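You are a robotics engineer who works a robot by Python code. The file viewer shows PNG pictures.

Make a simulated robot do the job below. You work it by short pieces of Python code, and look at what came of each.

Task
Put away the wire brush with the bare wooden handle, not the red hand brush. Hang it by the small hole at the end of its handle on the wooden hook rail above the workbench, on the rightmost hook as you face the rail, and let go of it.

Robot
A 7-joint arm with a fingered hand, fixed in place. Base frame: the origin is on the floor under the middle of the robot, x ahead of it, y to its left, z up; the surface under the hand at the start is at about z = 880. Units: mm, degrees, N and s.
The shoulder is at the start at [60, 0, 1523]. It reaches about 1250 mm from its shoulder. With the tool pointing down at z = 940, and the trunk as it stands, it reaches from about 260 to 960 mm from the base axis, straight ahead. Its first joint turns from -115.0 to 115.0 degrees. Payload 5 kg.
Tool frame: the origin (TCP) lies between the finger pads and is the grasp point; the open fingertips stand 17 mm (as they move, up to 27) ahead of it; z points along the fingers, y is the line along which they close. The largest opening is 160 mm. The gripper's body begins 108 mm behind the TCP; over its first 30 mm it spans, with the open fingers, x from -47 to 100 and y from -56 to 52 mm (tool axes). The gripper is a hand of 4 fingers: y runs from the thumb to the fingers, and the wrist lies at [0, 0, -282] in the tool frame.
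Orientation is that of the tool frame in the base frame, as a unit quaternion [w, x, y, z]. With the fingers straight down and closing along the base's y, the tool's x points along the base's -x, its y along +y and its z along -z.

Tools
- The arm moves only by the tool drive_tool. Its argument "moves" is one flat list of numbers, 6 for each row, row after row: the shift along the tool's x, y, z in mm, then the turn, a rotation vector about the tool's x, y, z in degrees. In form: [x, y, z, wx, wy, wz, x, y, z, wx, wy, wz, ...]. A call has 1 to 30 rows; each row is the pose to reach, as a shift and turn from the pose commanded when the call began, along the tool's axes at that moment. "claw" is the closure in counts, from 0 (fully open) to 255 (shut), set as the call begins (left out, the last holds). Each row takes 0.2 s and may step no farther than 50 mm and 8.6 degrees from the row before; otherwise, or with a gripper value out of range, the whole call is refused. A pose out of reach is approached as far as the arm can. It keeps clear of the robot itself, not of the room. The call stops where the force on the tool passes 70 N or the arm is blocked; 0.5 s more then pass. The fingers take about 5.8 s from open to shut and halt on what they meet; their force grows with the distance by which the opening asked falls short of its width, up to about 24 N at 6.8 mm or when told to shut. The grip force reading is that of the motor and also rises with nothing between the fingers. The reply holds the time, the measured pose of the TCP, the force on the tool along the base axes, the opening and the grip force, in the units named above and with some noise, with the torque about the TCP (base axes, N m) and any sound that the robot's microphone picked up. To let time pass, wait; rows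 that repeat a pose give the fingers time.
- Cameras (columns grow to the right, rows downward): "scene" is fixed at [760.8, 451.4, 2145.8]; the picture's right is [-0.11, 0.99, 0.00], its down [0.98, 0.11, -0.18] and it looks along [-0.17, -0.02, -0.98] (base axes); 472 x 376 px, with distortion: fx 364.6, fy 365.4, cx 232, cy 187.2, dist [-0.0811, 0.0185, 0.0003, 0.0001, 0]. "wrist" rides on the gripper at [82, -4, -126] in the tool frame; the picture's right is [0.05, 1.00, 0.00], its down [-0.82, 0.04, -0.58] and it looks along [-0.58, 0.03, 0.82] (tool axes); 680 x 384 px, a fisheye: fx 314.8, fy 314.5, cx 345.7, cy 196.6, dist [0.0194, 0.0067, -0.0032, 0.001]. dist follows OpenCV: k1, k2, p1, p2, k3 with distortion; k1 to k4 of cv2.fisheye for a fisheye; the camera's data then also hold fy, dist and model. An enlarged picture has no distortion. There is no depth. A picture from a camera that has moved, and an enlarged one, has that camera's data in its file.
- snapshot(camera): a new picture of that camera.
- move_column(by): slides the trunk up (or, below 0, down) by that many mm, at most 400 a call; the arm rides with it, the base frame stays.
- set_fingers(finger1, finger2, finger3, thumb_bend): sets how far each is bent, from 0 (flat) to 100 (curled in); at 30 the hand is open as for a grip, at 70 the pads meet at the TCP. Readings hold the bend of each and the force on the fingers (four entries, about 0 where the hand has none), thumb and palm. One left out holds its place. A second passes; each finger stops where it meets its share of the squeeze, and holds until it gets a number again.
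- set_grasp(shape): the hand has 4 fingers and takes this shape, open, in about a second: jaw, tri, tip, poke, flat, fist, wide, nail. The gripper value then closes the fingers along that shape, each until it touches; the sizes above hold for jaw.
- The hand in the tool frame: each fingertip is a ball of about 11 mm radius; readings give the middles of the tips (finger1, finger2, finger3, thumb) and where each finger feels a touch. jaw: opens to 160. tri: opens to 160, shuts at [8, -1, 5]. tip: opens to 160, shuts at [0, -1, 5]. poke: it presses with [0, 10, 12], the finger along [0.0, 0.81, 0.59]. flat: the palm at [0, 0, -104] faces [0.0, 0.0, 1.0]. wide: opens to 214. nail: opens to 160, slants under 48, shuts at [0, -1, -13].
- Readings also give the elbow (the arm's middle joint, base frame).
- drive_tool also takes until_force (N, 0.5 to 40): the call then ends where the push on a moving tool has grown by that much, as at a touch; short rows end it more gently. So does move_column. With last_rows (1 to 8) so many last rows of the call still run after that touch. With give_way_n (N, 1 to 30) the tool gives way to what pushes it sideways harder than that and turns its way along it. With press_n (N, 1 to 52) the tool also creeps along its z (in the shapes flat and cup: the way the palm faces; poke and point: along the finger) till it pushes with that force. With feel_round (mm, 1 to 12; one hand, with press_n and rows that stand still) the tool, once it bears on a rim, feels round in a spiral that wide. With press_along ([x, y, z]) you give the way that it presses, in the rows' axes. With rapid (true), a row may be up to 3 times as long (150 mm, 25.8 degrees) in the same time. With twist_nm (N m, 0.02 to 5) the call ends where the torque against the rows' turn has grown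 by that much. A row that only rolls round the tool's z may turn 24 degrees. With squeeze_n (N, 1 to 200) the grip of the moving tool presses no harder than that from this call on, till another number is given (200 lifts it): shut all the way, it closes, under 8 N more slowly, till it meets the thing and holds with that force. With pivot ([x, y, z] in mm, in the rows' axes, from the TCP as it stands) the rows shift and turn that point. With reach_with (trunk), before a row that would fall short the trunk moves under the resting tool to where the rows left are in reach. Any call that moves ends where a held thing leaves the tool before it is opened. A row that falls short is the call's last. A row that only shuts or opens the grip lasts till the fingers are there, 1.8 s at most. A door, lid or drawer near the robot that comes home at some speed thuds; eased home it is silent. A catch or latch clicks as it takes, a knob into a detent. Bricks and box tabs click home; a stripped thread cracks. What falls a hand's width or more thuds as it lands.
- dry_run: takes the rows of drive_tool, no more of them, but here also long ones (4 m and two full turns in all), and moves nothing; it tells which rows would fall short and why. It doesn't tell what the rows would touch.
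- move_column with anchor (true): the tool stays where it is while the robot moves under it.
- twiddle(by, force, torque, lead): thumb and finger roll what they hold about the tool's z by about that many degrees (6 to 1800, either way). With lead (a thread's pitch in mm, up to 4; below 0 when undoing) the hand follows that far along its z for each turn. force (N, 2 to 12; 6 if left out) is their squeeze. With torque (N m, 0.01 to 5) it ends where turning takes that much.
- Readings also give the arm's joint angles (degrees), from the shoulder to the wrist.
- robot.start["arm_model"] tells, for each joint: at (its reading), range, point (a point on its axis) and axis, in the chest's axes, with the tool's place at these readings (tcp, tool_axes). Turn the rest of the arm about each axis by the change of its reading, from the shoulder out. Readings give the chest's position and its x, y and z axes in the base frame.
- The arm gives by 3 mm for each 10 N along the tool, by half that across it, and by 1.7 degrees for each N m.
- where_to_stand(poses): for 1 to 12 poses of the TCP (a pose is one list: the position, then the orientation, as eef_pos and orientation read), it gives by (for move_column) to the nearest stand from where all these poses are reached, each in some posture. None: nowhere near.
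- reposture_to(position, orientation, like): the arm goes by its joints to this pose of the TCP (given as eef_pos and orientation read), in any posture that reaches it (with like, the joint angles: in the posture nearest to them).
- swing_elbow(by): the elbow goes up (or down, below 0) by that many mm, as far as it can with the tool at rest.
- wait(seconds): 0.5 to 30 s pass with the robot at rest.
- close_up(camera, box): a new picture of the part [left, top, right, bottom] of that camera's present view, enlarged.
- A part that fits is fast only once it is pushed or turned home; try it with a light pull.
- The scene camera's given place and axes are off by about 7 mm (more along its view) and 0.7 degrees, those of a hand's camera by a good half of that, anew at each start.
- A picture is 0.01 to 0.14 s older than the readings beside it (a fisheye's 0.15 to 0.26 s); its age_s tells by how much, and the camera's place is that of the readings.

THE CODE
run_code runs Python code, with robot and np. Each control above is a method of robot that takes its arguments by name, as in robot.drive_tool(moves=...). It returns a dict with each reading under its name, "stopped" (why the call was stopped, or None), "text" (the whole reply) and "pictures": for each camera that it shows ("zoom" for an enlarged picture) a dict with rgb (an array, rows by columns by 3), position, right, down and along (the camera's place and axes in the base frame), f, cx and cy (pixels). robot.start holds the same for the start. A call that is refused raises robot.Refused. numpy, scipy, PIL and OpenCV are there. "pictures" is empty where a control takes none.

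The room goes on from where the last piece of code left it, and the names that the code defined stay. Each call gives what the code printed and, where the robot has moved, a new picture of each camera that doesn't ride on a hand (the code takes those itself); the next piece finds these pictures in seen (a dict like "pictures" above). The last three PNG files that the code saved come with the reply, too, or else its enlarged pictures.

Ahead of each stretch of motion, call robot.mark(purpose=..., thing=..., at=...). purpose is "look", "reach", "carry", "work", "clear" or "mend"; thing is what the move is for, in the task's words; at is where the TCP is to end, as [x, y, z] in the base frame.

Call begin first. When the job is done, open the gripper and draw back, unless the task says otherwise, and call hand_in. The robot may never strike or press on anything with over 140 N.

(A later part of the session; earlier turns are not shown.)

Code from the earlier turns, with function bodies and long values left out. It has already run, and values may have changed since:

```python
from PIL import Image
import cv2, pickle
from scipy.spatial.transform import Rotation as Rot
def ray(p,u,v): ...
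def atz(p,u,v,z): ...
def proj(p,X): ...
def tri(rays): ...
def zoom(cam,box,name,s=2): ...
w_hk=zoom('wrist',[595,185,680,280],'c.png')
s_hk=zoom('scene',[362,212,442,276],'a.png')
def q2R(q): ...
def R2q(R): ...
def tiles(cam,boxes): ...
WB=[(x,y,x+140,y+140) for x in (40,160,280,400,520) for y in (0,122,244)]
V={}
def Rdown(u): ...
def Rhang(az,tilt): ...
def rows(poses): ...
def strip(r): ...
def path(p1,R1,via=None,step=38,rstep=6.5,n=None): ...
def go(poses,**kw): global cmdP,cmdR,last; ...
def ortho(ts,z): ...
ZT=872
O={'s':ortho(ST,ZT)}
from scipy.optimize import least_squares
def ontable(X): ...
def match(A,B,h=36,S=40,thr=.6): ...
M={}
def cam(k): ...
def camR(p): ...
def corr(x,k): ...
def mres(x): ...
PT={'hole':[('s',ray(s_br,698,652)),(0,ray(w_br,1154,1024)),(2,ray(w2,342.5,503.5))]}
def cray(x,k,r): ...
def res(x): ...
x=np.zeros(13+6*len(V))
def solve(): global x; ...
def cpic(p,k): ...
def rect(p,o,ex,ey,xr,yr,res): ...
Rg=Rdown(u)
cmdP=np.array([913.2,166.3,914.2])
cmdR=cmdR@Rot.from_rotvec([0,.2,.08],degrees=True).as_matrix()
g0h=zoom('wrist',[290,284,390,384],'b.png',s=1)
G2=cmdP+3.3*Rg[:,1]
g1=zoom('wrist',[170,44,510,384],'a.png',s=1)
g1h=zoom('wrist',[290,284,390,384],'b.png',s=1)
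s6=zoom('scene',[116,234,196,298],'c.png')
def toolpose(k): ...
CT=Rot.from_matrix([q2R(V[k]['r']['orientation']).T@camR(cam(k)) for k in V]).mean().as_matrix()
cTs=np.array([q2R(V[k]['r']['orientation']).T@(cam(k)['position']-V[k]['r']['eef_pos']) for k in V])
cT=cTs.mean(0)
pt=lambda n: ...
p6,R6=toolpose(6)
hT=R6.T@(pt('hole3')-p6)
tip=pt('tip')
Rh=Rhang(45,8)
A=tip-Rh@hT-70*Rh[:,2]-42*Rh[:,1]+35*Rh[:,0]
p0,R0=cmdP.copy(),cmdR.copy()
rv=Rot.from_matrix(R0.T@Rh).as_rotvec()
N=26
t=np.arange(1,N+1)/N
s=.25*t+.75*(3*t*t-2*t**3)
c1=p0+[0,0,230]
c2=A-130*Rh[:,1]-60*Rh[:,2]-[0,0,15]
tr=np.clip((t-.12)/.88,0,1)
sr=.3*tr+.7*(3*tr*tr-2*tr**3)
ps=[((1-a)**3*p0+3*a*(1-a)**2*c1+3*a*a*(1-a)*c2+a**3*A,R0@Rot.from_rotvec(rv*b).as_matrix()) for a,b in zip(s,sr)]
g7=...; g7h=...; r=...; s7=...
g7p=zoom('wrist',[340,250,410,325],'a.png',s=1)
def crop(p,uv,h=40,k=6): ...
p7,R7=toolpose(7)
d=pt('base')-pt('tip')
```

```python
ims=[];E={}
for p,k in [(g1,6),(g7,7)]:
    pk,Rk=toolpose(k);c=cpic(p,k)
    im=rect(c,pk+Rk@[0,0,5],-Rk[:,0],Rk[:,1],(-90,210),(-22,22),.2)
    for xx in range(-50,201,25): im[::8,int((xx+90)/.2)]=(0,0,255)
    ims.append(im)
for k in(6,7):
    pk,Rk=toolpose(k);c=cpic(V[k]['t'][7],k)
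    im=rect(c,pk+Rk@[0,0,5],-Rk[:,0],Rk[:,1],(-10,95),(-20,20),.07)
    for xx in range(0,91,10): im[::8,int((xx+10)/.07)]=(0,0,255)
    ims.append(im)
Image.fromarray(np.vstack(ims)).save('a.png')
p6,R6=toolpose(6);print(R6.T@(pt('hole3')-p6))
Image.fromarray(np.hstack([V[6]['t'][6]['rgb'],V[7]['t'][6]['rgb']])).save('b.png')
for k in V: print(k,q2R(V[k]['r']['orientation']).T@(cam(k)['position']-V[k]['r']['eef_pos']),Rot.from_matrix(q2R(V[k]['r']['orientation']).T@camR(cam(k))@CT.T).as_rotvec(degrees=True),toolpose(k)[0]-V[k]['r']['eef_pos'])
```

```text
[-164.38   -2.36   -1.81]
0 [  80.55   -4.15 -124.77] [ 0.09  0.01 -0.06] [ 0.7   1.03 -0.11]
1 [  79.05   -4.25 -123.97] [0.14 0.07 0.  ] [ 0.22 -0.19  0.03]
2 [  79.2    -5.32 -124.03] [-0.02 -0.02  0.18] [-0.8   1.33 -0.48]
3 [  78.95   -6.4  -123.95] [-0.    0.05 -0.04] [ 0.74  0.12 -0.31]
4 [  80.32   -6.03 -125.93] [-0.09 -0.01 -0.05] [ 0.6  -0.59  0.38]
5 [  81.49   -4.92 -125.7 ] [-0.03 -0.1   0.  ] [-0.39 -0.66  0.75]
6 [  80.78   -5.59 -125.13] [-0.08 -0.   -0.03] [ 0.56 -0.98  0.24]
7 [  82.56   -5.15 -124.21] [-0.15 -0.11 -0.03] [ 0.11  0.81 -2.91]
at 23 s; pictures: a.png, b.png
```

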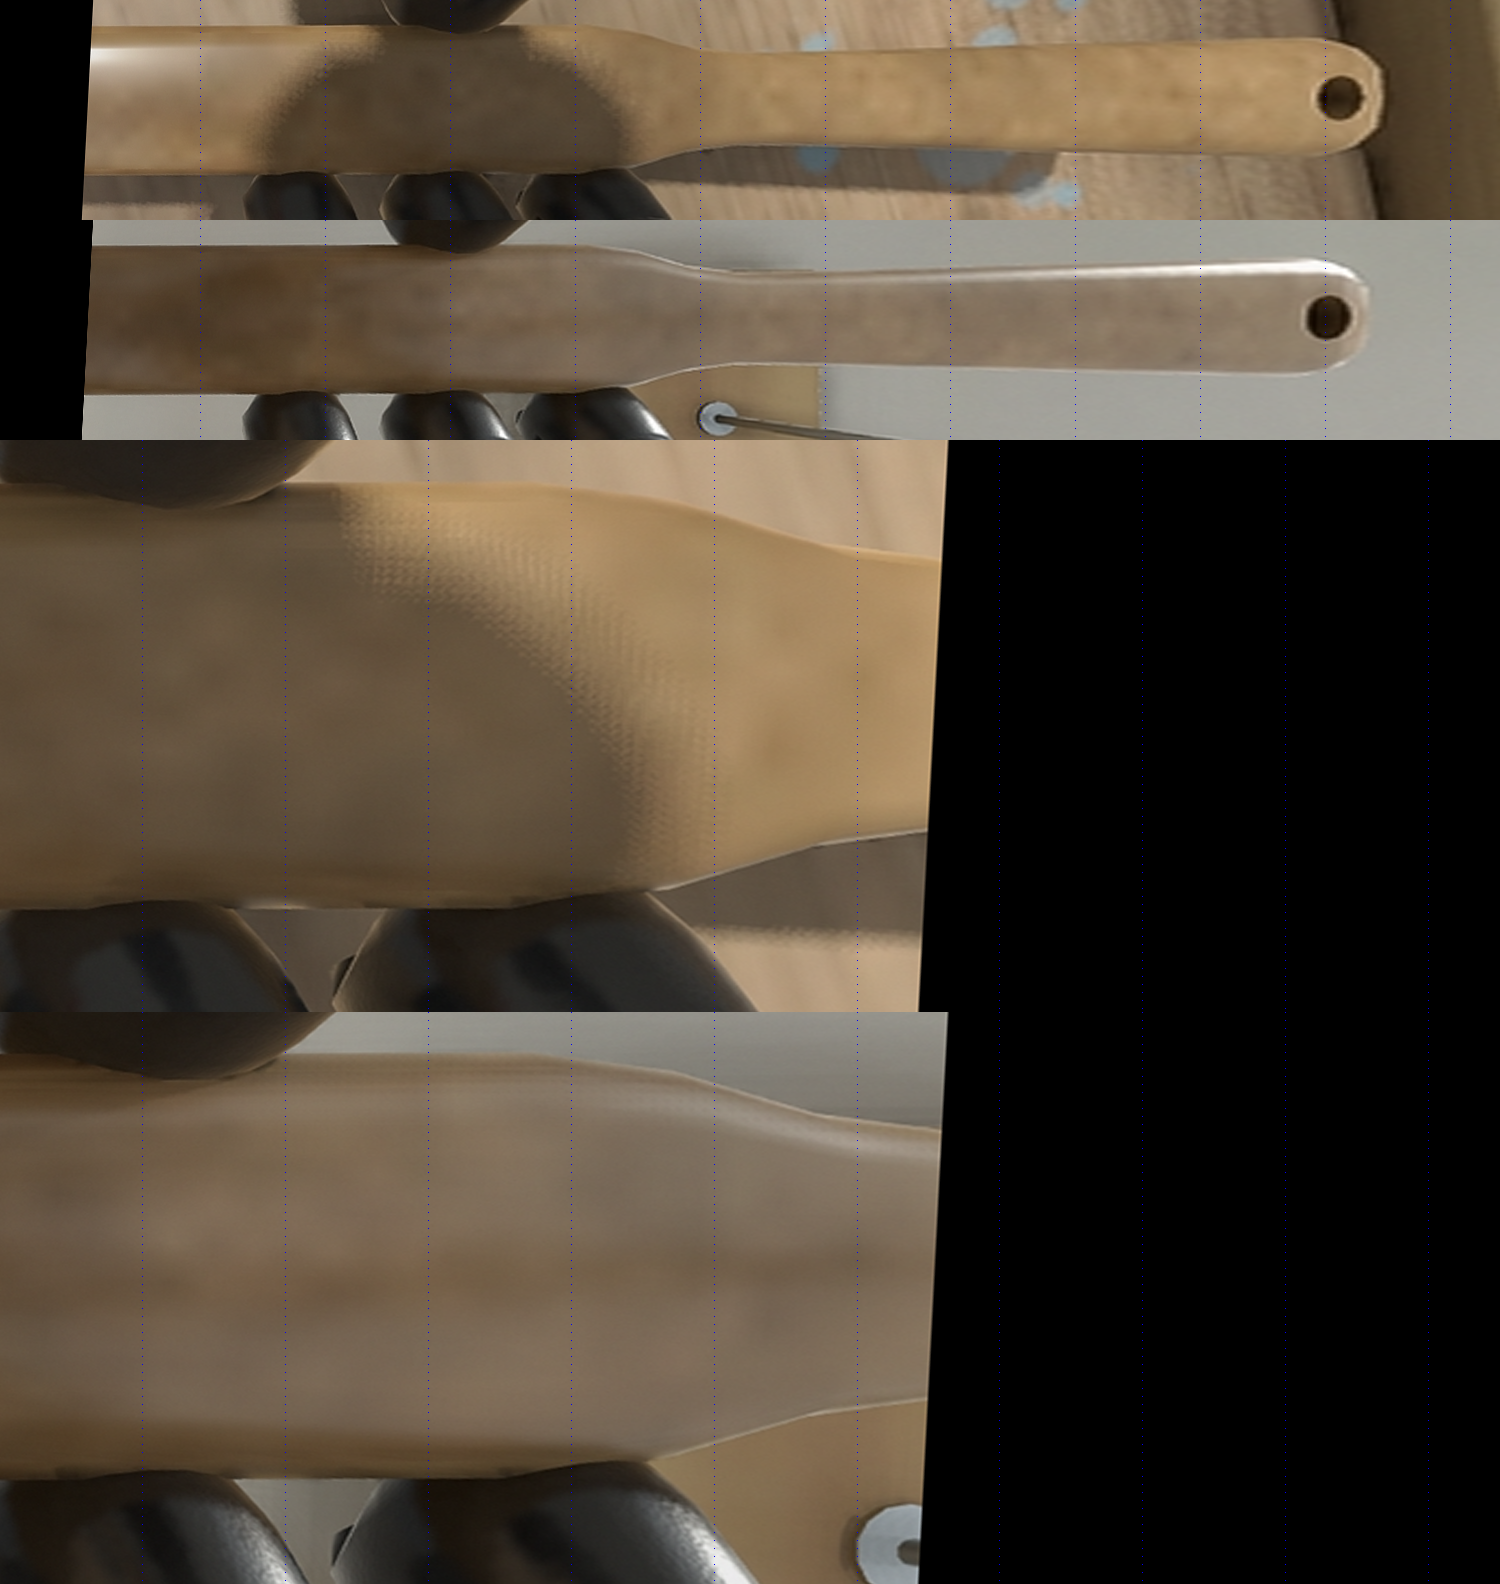

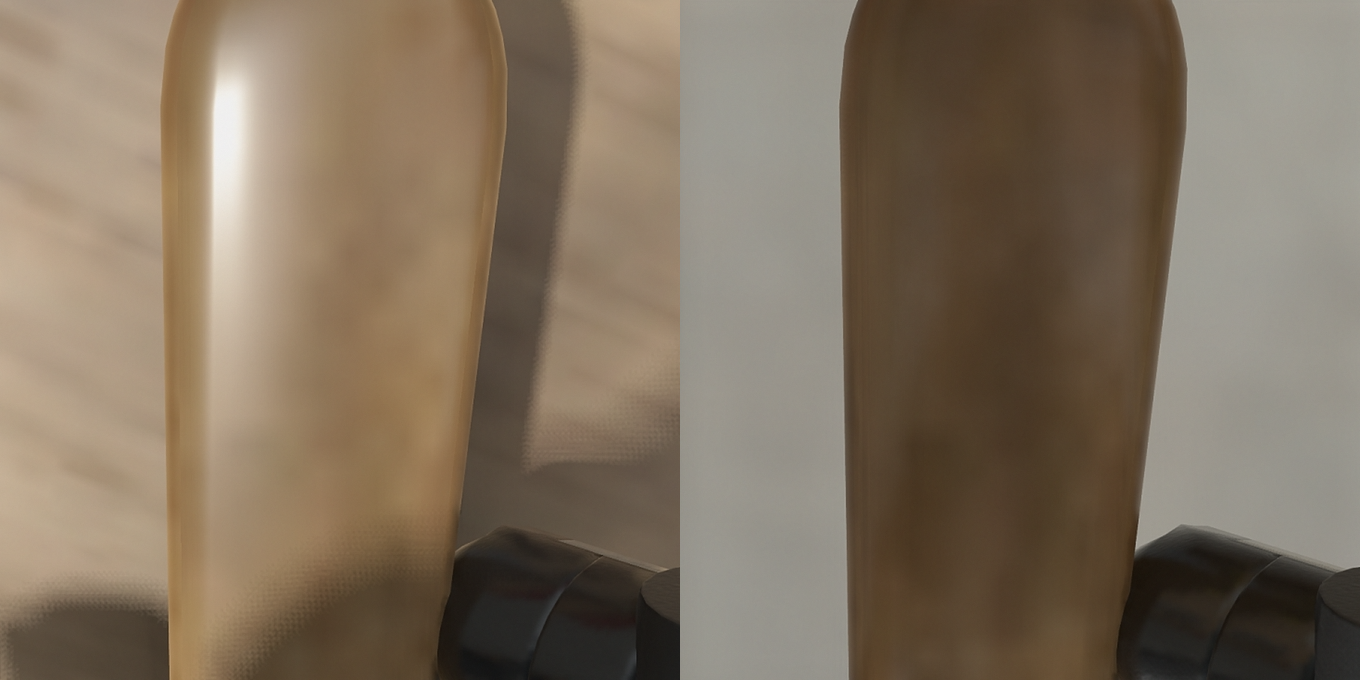

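```python
cT=np.array([82,-4,-126.])
PT['tip']=[('s',ray(s_hk,178,116)),(0,ray(w_hk,731,479)),(7,ray(g7h,533.8,180.5)),(7,ray(g7p,320,557))]
PT['base']=[('s',ray(s_hk,402.5,404.5)),(0,ray(w_hk,690.5,649.5)),(7,ray(g7p,284.5,105))]
PT['hole7']=[('s',ray(s7,258.3,318.5)),(7,ray(g7h,291.1,448.9))]
Image.fromarray(np.vstack([np.hstack([crop(s_hk,(402.5,404.5)),crop(w_hk,(690.5,649.5),80,3),crop(g7p,(284.5,105),60,4)]),np.hstack([crop(s_hk,(178,116)),crop(w_hk,(731,479)),crop(g7p,(320,557))])])).save('b.png')
def tp(x,k):
    p=cam(k);e=x[13+6*k:19+6*k];Rt=Rot.from_rotvec(e[3:],degrees=True).as_matrix()@camR(p)@CT.T
    return p['position']+e[:3]-Rt@cT,Rt
HK={7:'hole7'}
def res(x):
    r=[x[:3]/2.5,x[3:6]/.3,x[6:9]/[5,5,10],x[9:12]/.5,[(x[12]-880)/6],(x[13:].reshape(-1,6)/[.9,.9,.9,.08,.08,.08]).ravel()]
    for v in mres(x).values():
        n=np.linalg.norm(v,axis=1,keepdims=True)/.4+1e-9;r.append((v/1.0*np.sqrt(np.log1p(n*n))/n).ravel())
    XX={}
    for n,obs in PT.items():
        rs=[cray(x,k,q) for k,q in obs];X,_=tri(rs);XX[n]=X
        for o,d in rs: r.append(np.cross(X-o,d)/.2)
    p6,R6=tp(x,6);h6=R6.T@(XX['hole3']-p6)
    for k,n in HK.items():
        p,R=tp(x,k);r.append([((R.T@(XX[n]-p))[0]-h6[0]-.1)/.4])
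    return np.concatenate(r)
solve()
def rel(x,n='hole7'):
    f=lambda n:tri([cray(x,k,q) for k,q in PT[n]])[0];return Rh.T@(f('tip')-f(n))
def relsd(n):
    s=least_squares(res,x,max_nfev=2);Cv=np.linalg.inv(s.jac.T@s.jac);J=np.array([(rel(x+1e-3*e,n)-rel(x,n))/1e-3 for e in np.eye(len(x))]).T;return np.sqrt(np.diag(J@Cv@J.T))
p7,R7=tp(x,7);p6,R6=tp(x,6);print('hole in tool',R6.T@(pt('hole3')-p6),R7.T@(pt('hole7')-p7),'tip-hole',rel(x),relsd('hole7'))
d=pt('base')-pt('tip');print(np.linalg.norm(d),np.degrees(np.arctan2(d[1],d[0])),np.degrees(np.arcsin(d[2]/np.linalg.norm(d))))
for k in V: print(k,tp(x,k)[0]-V[k]['r']['eef_pos'])
```

```text
hand [ 1.61 -0.93 -2.5   0.02 -0.01 -0.02] +- [1.02 0.98 0.74 0.03 0.08 0.1 ]
scene [-3.25 -9.6   2.93 -0.21  0.32 -0.1 ] z 880.5072441641728 1.0519880743411294
[[ 1.27  0.25  0.14 -0.04 -0.   -0.  ]
 [-0.58 -0.76  0.99 -0.01 -0.05  0.06]
 [-1.44  0.93  0.41 -0.04  0.09 -0.11]
 [-0.48 -0.22  0.54  0.06  0.06  0.04]
 [ 0.1  -0.15 -0.81 -0.   -0.06  0.03]
 [ 0.43  0.21 -0.35  0.   -0.   -0.  ]
 [ 0.63 -0.33 -0.2   0.02 -0.05  0.  ]
 [ 0.37  0.21 -0.75 -0.03  0.04 -0.  ]]
{('s', 0): 0.18, ('s', 1): 0.18, ('s', 2): 0.17, (0, 1): 0.14, (0, 2): 0.21, (1, 2): 0.19, ('s', 3): 0.19, (0, 3): 0.21, (2, 3): 0.12, ('s', 4): 0.2, (0, 4): 0.2, (2, 4): 0.12, ('s', 5): 0.23, (4, 5): 0.16, ('s', 6): 0.22, (4, 6): 0.15}
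hole (array([955.67, 222.88, 920.65]), [0.0, 0.0, 0.0])
tip (array([ 650.6 ,  771.51, 1331.85]), [0.2, 0.1, 0.1, 0.2])
screw (array([ 732.8 ,  793.98, 1294.83]), [0.0, 0.0])
base (array([ 702.48,  823.85, 1319.71]), [0.0, 0.2, 0.2])
hole2 (array([888.51, 308.5 , 920.7 ]), [0.1, 0.1, 0.1])
hole3 (array([889.58, 308.01, 920.93]), [0.0, 0.0])
hole7 (array([ 628.14,  687.94, 1301.39]), [0.1, 0.1])
hole in tool [-162.34   -1.48   -7.46] [-162.13   -1.46   -6.43] tip-hole [-40.6   43.22  70.01] [0.26 0.18 0.14]
74.6908056625129 45.2514994564784 -9.35405399916813
0 [ 2.7  -0.08 -1.1 ]
1 [ 2.32 -1.28 -1.07]
2 [ 1.41  2.13 -1.67]
3 [ 2.94  0.93 -1.57]
4 [ 2.53  0.56 -0.83]
5 [ 1.53  0.48 -0.51]
6 [ 2.49  0.18 -1.01]
7 [ 2.08  0.79 -1.41]
at 23 s; pictures: b.png
```

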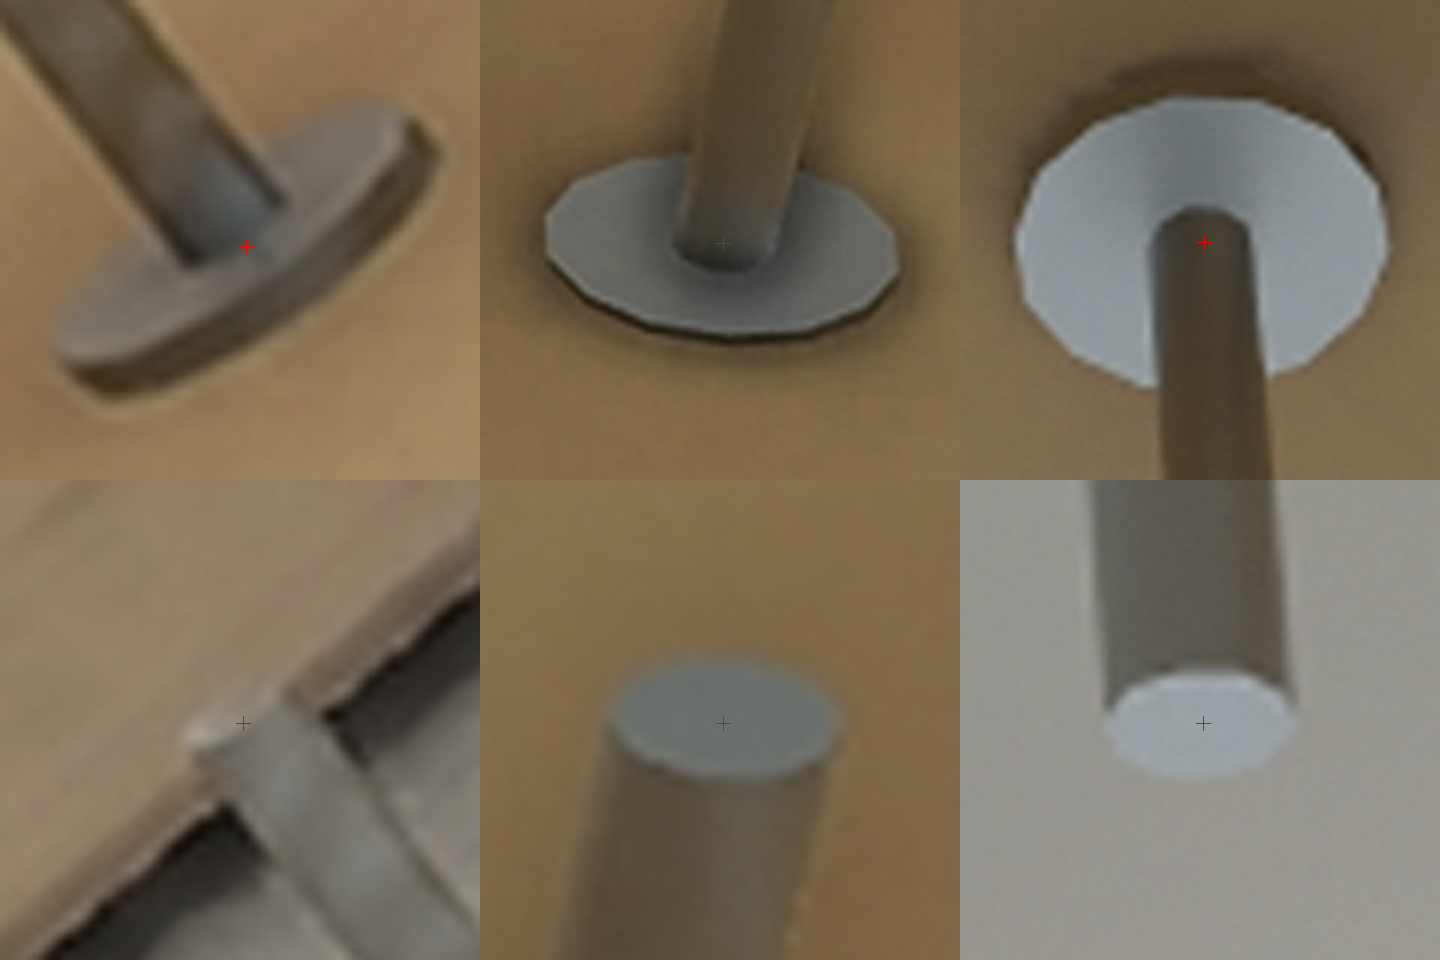

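```python
PT['base'][0]=('s',ray(s_hk,400.3,403))
x=least_squares(res,x,max_nfev=60).x;dl=rel(x);print(dl)
d=pt('base')-pt('tip');print(np.linalg.norm(d),np.degrees(np.arctan2(d[1],d[0])),np.degrees(np.arcsin(d[2]/np.linalg.norm(d))))
B=cmdP+Rh@(dl-[0,0,22])
robot.mark(purpose='carry',thing='wire brush to the rightmost hook',at=[float(a) for a in B])
r=go(path(B,Rh,via=[B-25*Rh[:,2]],step=14))
V[8]=dict(r=strip(r),t=tiles('wrist',WB),full=robot.snapshot(camera='wrist')['pictures']['wrist'])
g8=zoom('wrist',[260,224,420,384],'a.png',s=2);g8h=zoom('wrist',[290,284,390,384],'b.png',s=1)
s8=zoom('scene',[345,200,410,252],'c.png')
```

```text
[-40.47  43.21  69.92]
74.39657893709183 45.20716021100741 -9.434934962938552
t: 25.1
eef_pos: [621.4, 747.6, 1173.7]
orientation: [0.607, -0.289, 0.696, 0.253]
ft_force: [0.2, -0.1, -1.7]
wrist_torque: [-0.04, 0.0, -0.02]
grip_width: 25.2
grip_force: 23.5
shape: jaw
bend: [64.0, 64.0, 65.0, 63.0]
finger forces: [6.3, 8.1, 7.2, 0.1, 21.6, 0.1]
fingertips: [[30.2, 23.2, 5.8], [-0.5, 22.1, 6.9], [-30.0, 21.6, 6.2], [0.0, -24.7, 3.9]]
touch: [[30.5, 13.7, 6.3], [-0.6, 14.1, 5.5], [-29.1, 13.4, 5.6], [0.0, -16.1, 4.1]]
joint angles: [-36.1, 54.6, 27.2, 102.8, 11.5, -60.2, -116.7]
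elbow: [393.9, 272.4, 1580.6]
joints allow a turn about the tool's z of: [200.0, -140.0]
trunk travel left (down, up): [-678.0, 312.0]
chest position: [-0.6, 1.2, 1322.6]
chest axes: [[1.0, 0.0, -0.0001], [0.0, 1.0, -0.0004], [0.0001, 0.0004, 1.0]]
cmd [ 621.83  747.15 1174.01] rot err [-0.17 -0.22  0.05]
at 25 s; pictures: scene, a.png, b.png, c.png
```

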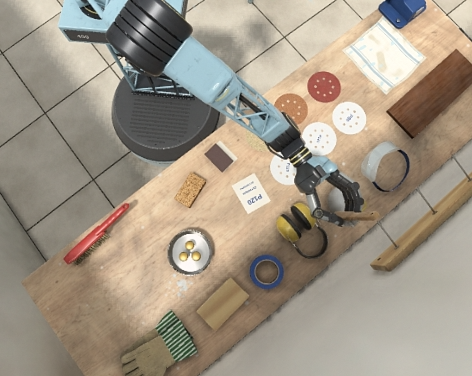

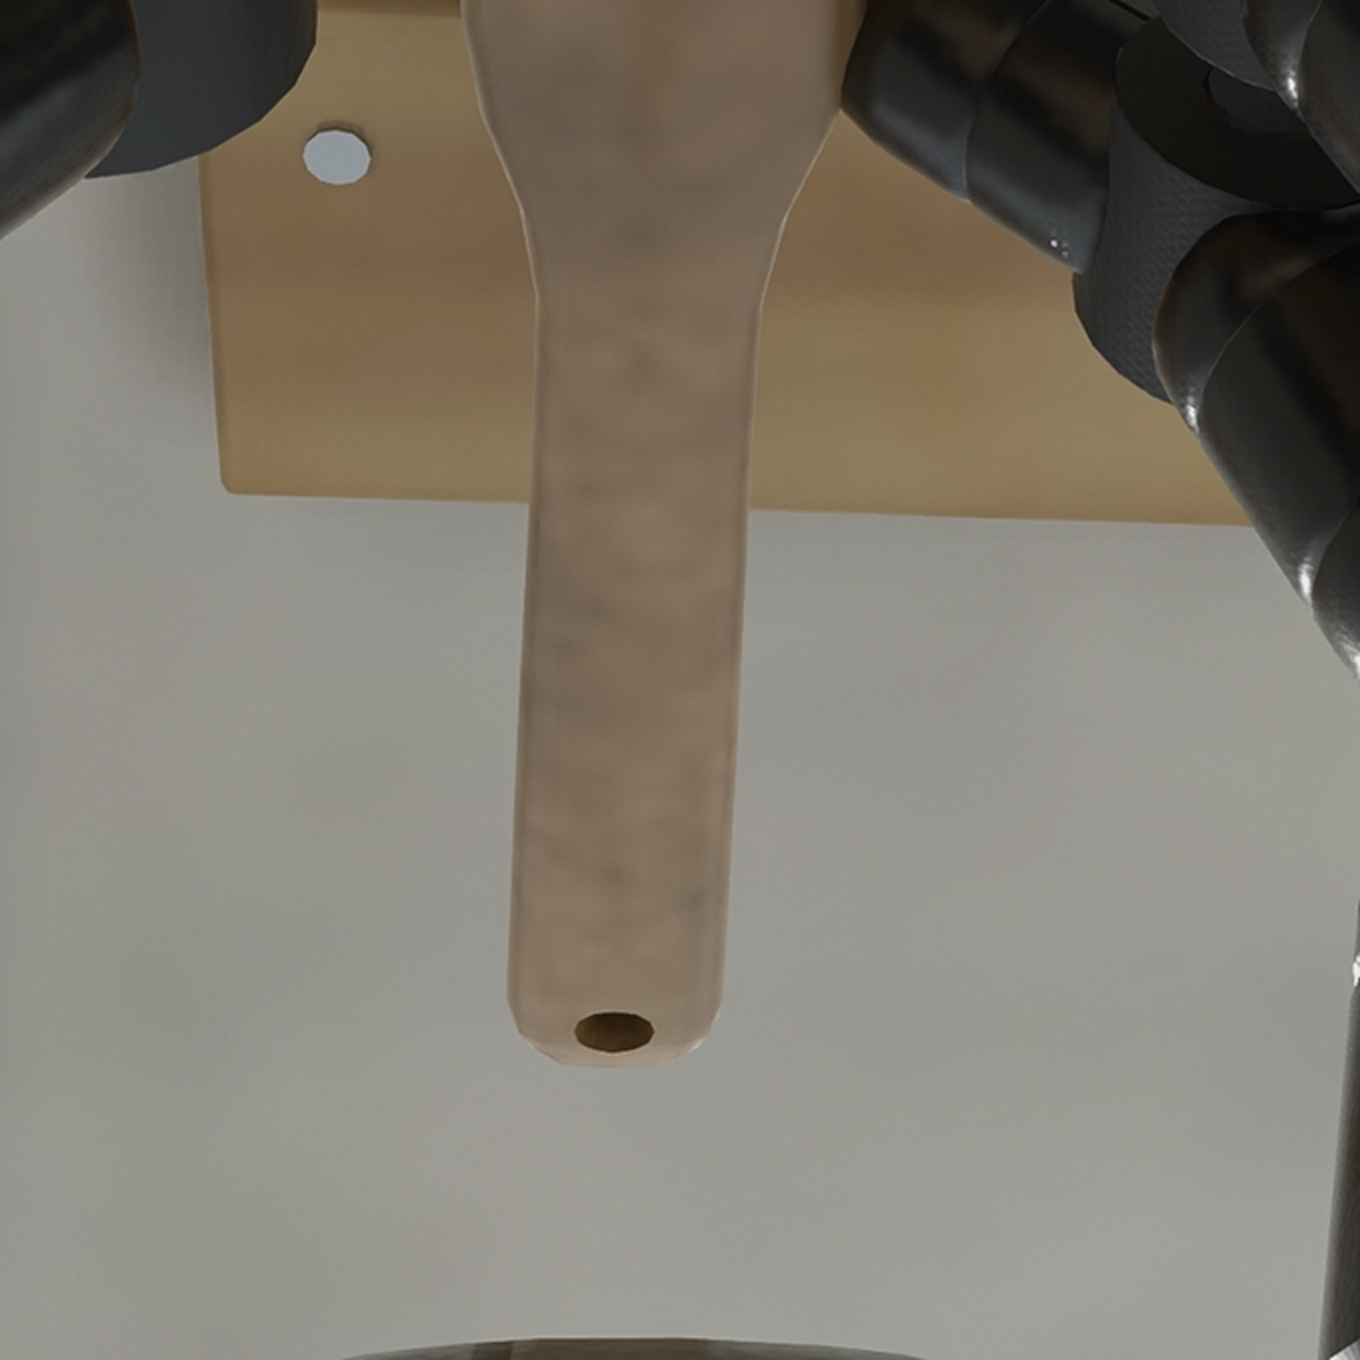

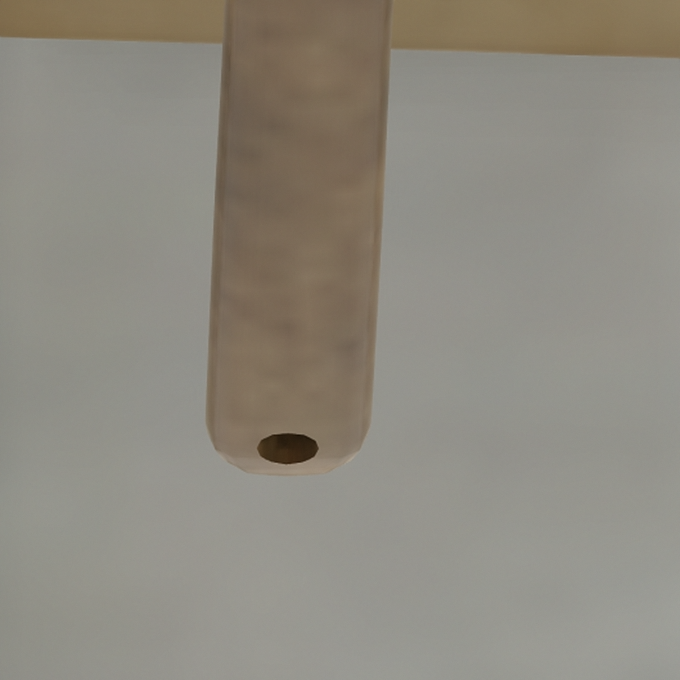

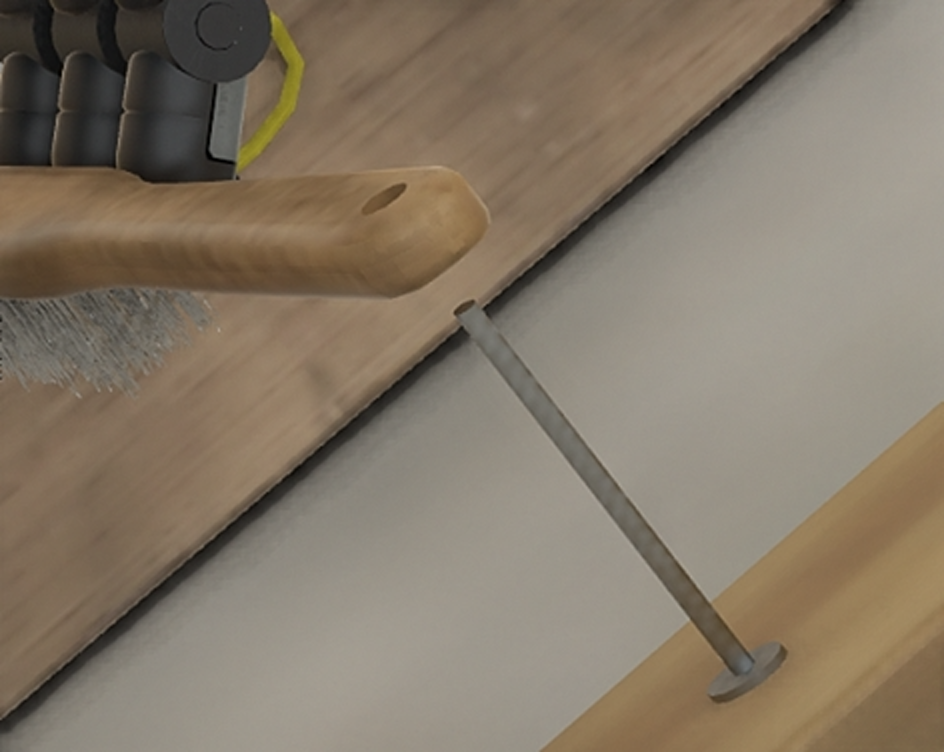

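```python
PT['screw']+=[(8,ray(g8,337,157))]
PT['tip']+=[('s',ray(s8,464.5,307.5))]
PT['hole8']=[('s',ray(s8,384,199)),(8,ray(g8h,288,448.3))];HK[8]='hole8'
solve();dl=rel(x,'hole8');print(dl,relsd('hole8'))
d=pt('base')-pt('tip');print(Rh.T@d)
print(tp(x,8)[0]-V[8]['r']['eef_pos'])
Image.fromarray(np.hstack([crop(s8,(384,199)),crop(s8,(464.5,307.5)),crop(g8h,(288,448.3))])).save('b.png')
```

```text
hand [ 1.9  -1.18 -2.11  0.02 -0.05  0.03] +- [0.93 0.88 0.6  0.03 0.07 0.09]
scene [-3.06 -9.51  3.28 -0.21  0.33 -0.04] z 879.9788093329045 0.9492203639230323
[[ 1.22  0.47  0.15 -0.04  0.    0.  ]
 [-0.64 -0.56  0.97 -0.01 -0.04  0.06]
 [-1.44  0.81  0.37 -0.05  0.09 -0.11]
 [-0.47 -0.33  0.49  0.06  0.06  0.04]
 [ 0.12 -0.14 -0.85 -0.01 -0.06  0.03]
 [ 0.44  0.22 -0.4  -0.   -0.   -0.  ]
 [ 0.65 -0.3  -0.25  0.02 -0.05  0.  ]
 [ 0.45  0.17 -0.81 -0.02  0.04 -0.02]
 [-0.04 -0.2   0.3   0.02 -0.01  0.02]]
{('s', 0): 0.18, ('s', 1): 0.18, ('s', 2): 0.18, (0, 1): 0.14, (0, 2): 0.21, (1, 2): 0.19, ('s', 3): 0.19, (0, 3): 0.22, (2, 3): 0.12, ('s', 4): 0.2, (0, 4): 0.2, (2, 4): 0.12, ('s', 5): 0.23, (4, 5): 0.16, ('s', 6): 0.22, (4, 6): 0.15}
hole (array([955.59, 222.87, 920.13]), [0.0, 0.0, 0.0])
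tip (array([ 650.95,  771.62, 1331.58]), [0.3, 0.1, 0.1, 0.2, 0.1])
screw (array([ 733.3 ,  794.26, 1294.28]), [0.0, 0.1, 0.1])
base (array([ 702.72,  823.71, 1319.39]), [0.1, 0.2, 0.1])
hole2 (array([888.51, 308.57, 920.18]), [0.1, 0.1, 0.1])
hole3 (array([889.58, 308.07, 920.41]), [0.0, 0.0])
hole7 (array([ 628.52,  688.2 , 1301.28]), [0.1, 0.1])
hole8 (array([ 635.44,  756.13, 1336.3 ]), [0.1, 0.1])
[ 1.62 -0.02 22.36] [0.48 0.22 0.18]
[ 1.85  0.23 74.43]
[ 0.98 -1.29  1.14]
at 25 s; pictures: b.png
```

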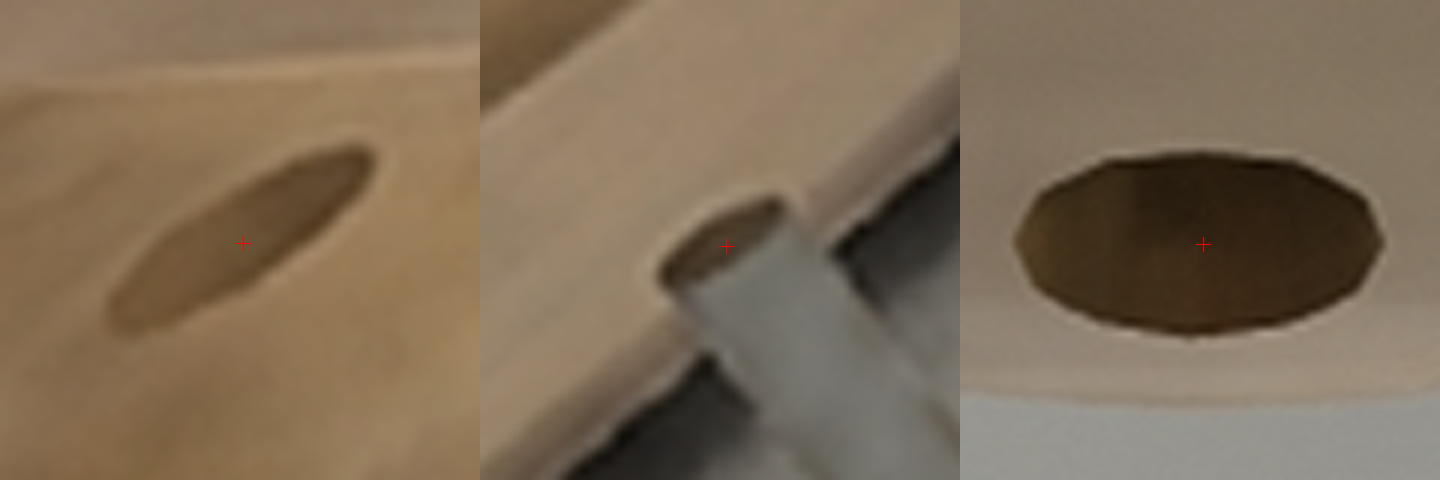

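```python
B0=cmdP.copy()
ps=[(B0+Rh@[min(1.25,.25*z)+.024*max(0,z-16),0,z],Rh) for z in np.arange(3,31,3.)]
robot.mark(purpose='carry',thing='wire brush onto the rightmost hook',at=[float(a) for a in ps[-1][0]])
r=go(ps,until_force=2)
V[9]=dict(r=strip(r),t=tiles('wrist',WB[:1]))
g9=zoom('wrist',[260,224,420,384],'a.png',s=1);g9h=zoom('wrist',[290,284,390,384],'b.png',s=1)
s9=zoom('scene',[345,200,410,252],'c.png')
```

```text
t: 27.5
eef_pos: [643.3, 767.4, 1170.0]
orientation: [0.607, -0.288, 0.696, 0.253]
ft_force: [-0.3, -0.2, -0.5]
wrist_torque: [-0.03, 0.02, -0.01]
grip_width: 25.2
grip_force: 24.4
shape: jaw
bend: [64.0, 64.0, 65.0, 63.0]
finger forces: [6.3, 8.0, 7.3, 0.0, 21.6, 0.1]
fingertips: [[30.2, 23.2, 5.8], [-0.5, 22.1, 6.9], [-30.0, 21.6, 6.2], [0.0, -24.7, 3.9]]
touch: [[29.1, 14.3, 5.8], [-0.4, 13.8, 5.9], [-29.1, 14.0, 5.5], [0.2, -16.1, 4.3]]
joint angles: [-36.9, 56.6, 26.4, 97.7, 11.2, -57.2, -117.0]
elbow: [400.3, 280.5, 1561.5]
joints allow a turn about the tool's z of: [200.0, -160.0]
trunk travel left (down, up): [-678.0, 312.0]
chest position: [-0.6, 1.2, 1322.6]
chest axes: [[1.0, 0.0, -0.0002], [0.0, 1.0, -0.0004], [0.0002, 0.0004, 1.0]]
cmd [ 642.68  768.01 1168.27] rot err [-0.11 -0.25  0.13]
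at 28 s; pictures: scene, a.png, b.png, c.png
```

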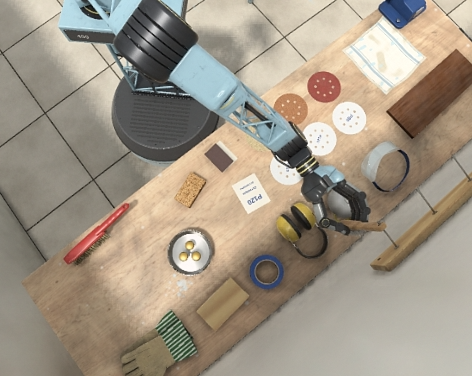

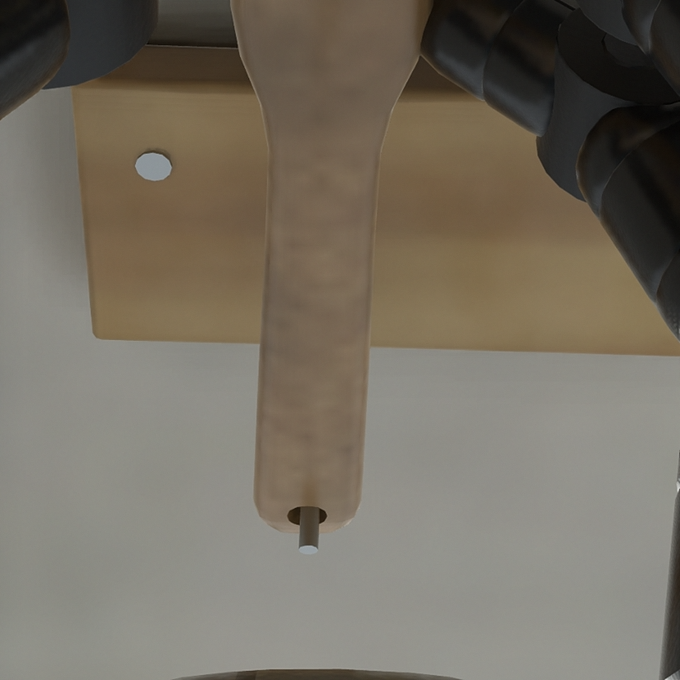

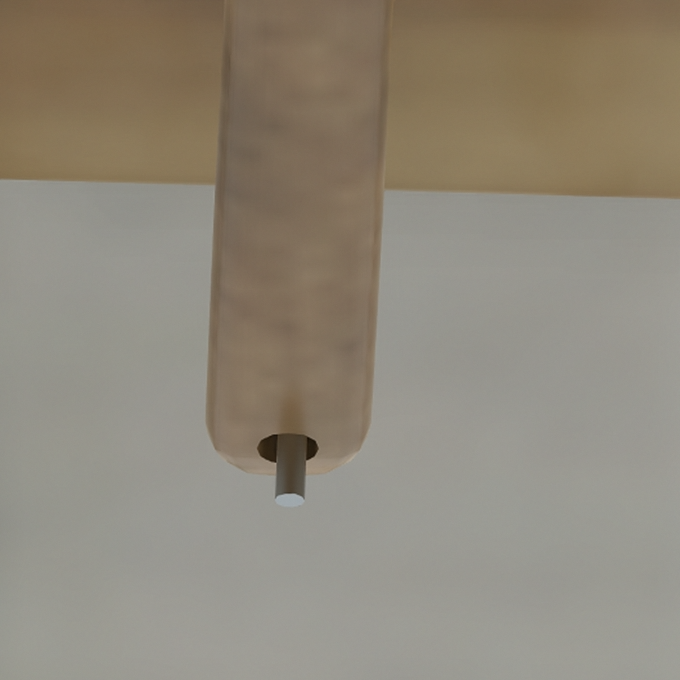

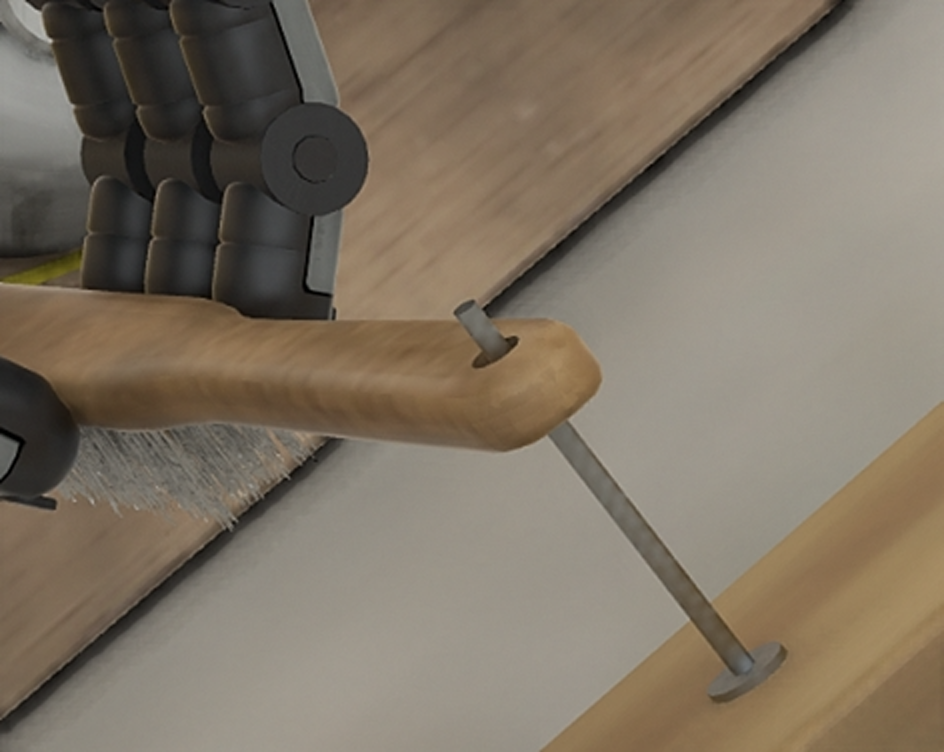

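```python
x=np.r_[x,np.zeros(6)]
t9=tri([cray(x,'s',ray(s9,464.2,307.2)),cray(x,9,ray(g9h,290,500))]);h9=tri([cray(x,'s',ray(s9,495,351.5)),cray(x,9,ray(g9h,287.6,448.2))])
dl=Rh.T@(t9[0]-h9[0]);print(t9,h9,dl)
ax=Rh.T@(pt('base')-pt('tip'));ax/=ax[2];off=np.clip(dl-ax*dl[2],-1.2,1.2);print('offset',off)
hm=np.array([-162,-1.5,0.5]);C0=cmdP+cmdR@hm;ps=[]
for a in np.arange(1,10)/9:
    R=Rhang(45,8-3*a);ps.append((C0+Rh@(ax*38*a+off*min(1,3*a)+np.array([1.2,0,0])*a**3)-R@hm,R))
robot.mark(purpose='carry',thing='wire brush onto the rightmost hook',at=[float(a) for a in ps[-1][0]])
r=go(ps,until_force=3)
g10=zoom('wrist',[260,224,420,384],'a.png',s=1)
s10=zoom('scene',[335,200,415,264],'c.png')
```

```text
(array([ 651.21,  771.72, 1330.38]), [0.5, 0.5]) (array([ 657.55,  776.79, 1331.09]), [0.2, 0.2]) [ 1.82  0.9  -7.89]
offset [1.2  0.92 0.  ]
t: 29.8
eef_pos: [674.1, 801.4, 1159.0]
orientation: [0.625, -0.281, 0.681, 0.258]
ft_force: [-0.8, -0.1, -1.9]
wrist_torque: [-0.01, 0.01, -0.03]
grip_width: 25.1
grip_force: 24.2
shape: jaw
bend: [64.0, 64.0, 65.0, 63.0]
finger forces: [6.4, 8.0, 7.3, 0.0, 21.7, 0.0]
fingertips: [[30.2, 23.2, 5.8], [-0.5, 22.1, 6.9], [-30.0, 21.6, 6.2], [0.0, -24.7, 3.9]]
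touch: [[29.8, 13.8, 5.8], [-0.3, 13.5, 5.1], [-28.8, 13.5, 6.1], [0.0, -16.1, 4.1]]
joint angles: [-37.9, 61.8, 25.9, 89.2, 8.8, -56.5, -117.2]
elbow: [412.1, 298.9, 1523.4]
joints allow a turn about the tool's z of: [190.0, -170.0]
trunk travel left (down, up): [-678.0, 312.0]
chest position: [0.2, -0.2, 1324.4]
chest axes: [[1.0, 0.0, -0.0002], [0.0, 1.0, -0.0005], [0.0002, 0.0005, 1.0]]
cmd [ 674.18  800.98 1158.68] rot err [ 0.15 -0.09  0.02]
at 30 s; pictures: scene, a.png, c.png
```

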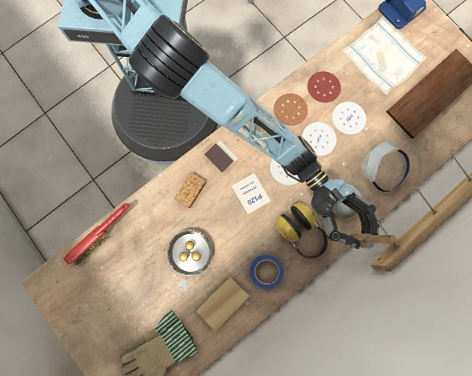

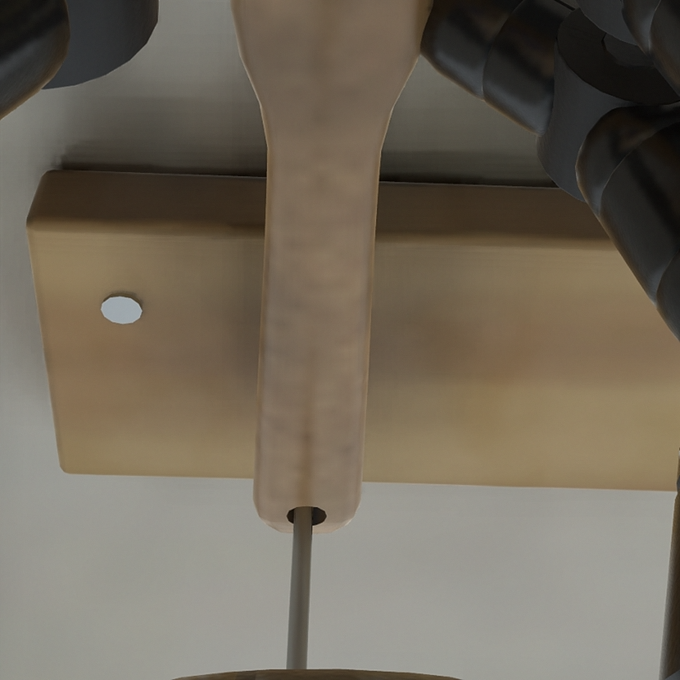

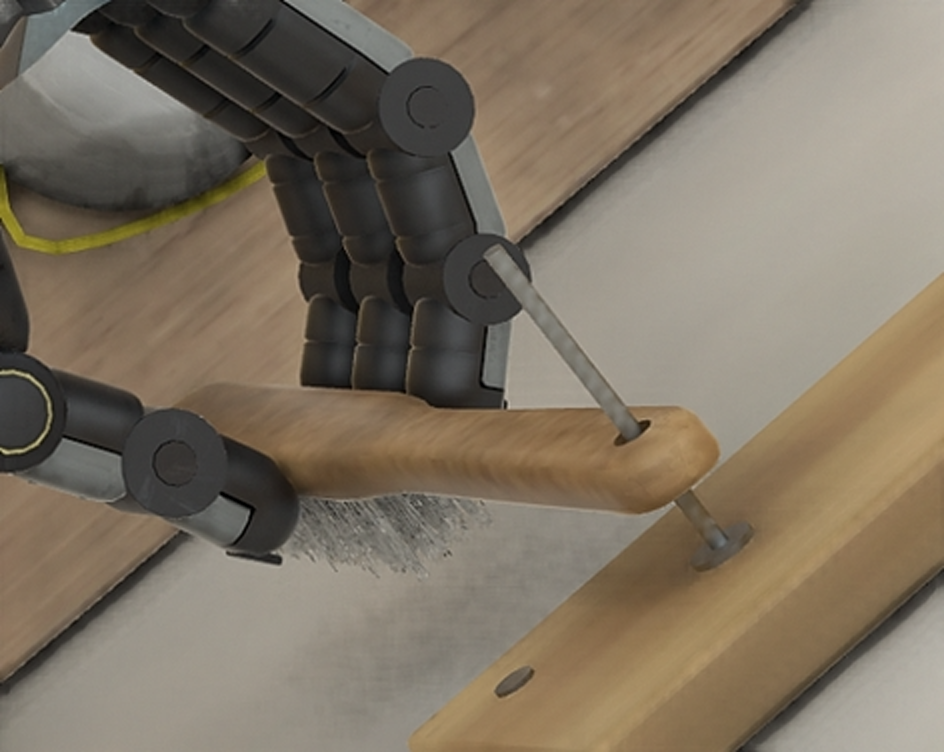

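```python
Eend=cmdP-160*cmdR[:,2]
robot.mark(purpose='clear',thing='wire brush on the rightmost hook',at=[float(a) for a in Eend])
r=go([(cmdP.copy(),cmdR.copy())],claw=165)
if r['grip_width']>42 and max(r['finger forces'])<1:
    r=go(path(Eend,cmdR.copy(),step=25),claw=60)
e1=zoom('wrist',[230,60,470,330],'a.png',s=1)
e2=zoom('scene',[335,200,425,276],'c.png')
```

```text
t: 31.4
eef_pos: [673.8, 801.1, 1159.4]
orientation: [0.626, -0.281, 0.68, 0.258]
ft_force: [0.3, 0.3, -0.4]
mean force: [-0.03, 0.02, -0.86]
wrist_torque: [-0.01, 0.03, -0.01]
grip_width: 55.4
grip_force: 0.1
shape: jaw
bend: [56.0, 56.0, 56.0, 56.0]
finger forces: [0.1, 0.0, 0.1, 0.0, 0.1, 0.0]
fingertips: [[30.1, 37.3, 5.9], [0.8, 38.3, 6.5], [-29.8, 39.9, 6.6], [0.1, -40.0, 3.1]]
joint angles: [-37.9, 61.8, 25.9, 89.2, 8.8, -56.5, -117.2]
elbow: [412.1, 298.9, 1523.4]
joints allow a turn about the tool's z of: [190.0, -170.0]
trunk travel left (down, up): [-678.0, 312.0]
chest position: [0.0, -0.3, 1324.5]
chest axes: [[1.0, 0.0, -0.0001], [0.0, 1.0, -0.0004], [0.0001, 0.0004, 1.0]]
cmd [ 674.18  800.98 1158.68] rot err [ 0.15 -0.24 -0.04]
t: 33.8
eef_pos: [559.9, 688.1, 1173.4]
orientation: [0.625, -0.281, 0.681, 0.258]
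ft_force: [0.5, 0.4, 0.6]
wrist_torque: [0.01, -0.02, 0.0]
grip_width: 121.3
grip_force: 0.1
shape: jaw
bend: [40.0, 40.0, 40.0, 40.0]
finger forces: [0.1, 0.0, 0.0, 0.0, 0.0, 0.1]
fingertips: [[30.0, 70.6, 7.5], [-1.3, 71.5, 6.9], [-29.6, 70.9, 7.5], [0.0, -74.8, 4.8]]
joint angles: [-35.3, 52.4, 28.1, 115.1, 10.0, -72.9, -114.4]
elbow: [388.9, 259.7, 1597.6]
joints allow a turn about the tool's z of: [200.0, -120.0]
trunk travel left (down, up): [-678.0, 312.0]
chest position: [0.0, -0.2, 1324.0]
chest axes: [[1.0, 0.0, -0.0001], [0.0, 1.0, -0.0004], [0.0001, 0.0004, 1.0]]
cmd [ 561.47  688.27 1172.63] rot err [ 0.15 -0.09  0.02]
at 34 s; pictures: scene, a.png, c.png
```

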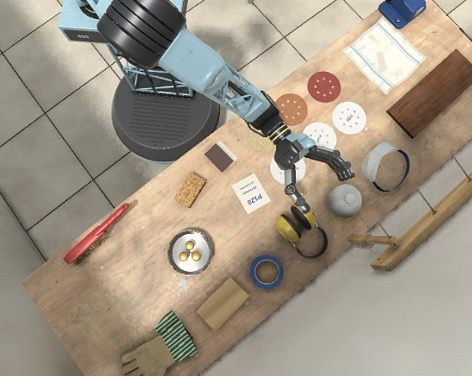

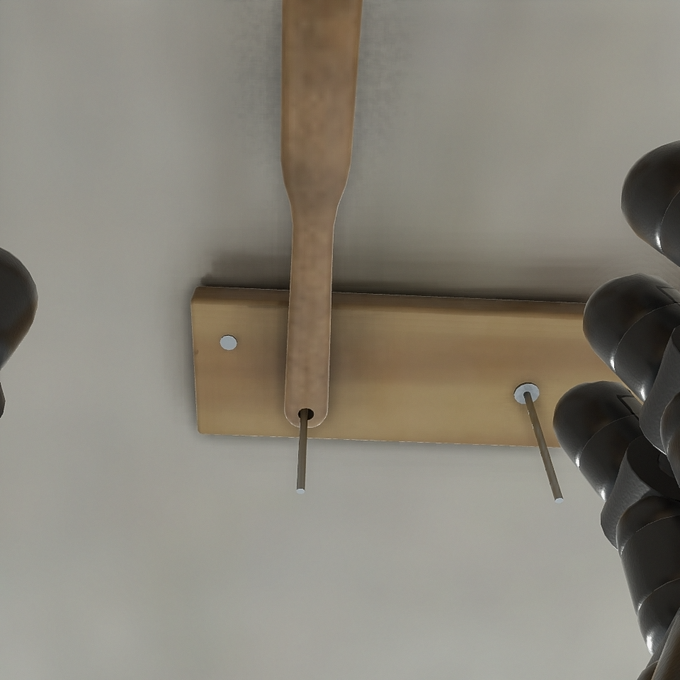

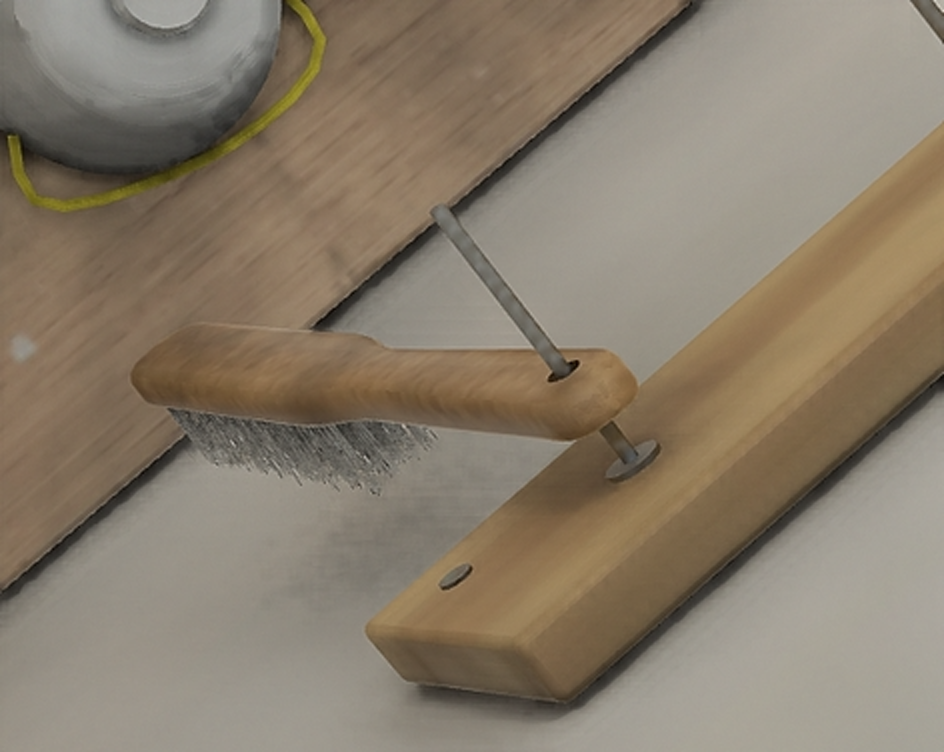

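Request:
hand_in()

```text
Handed in.
```

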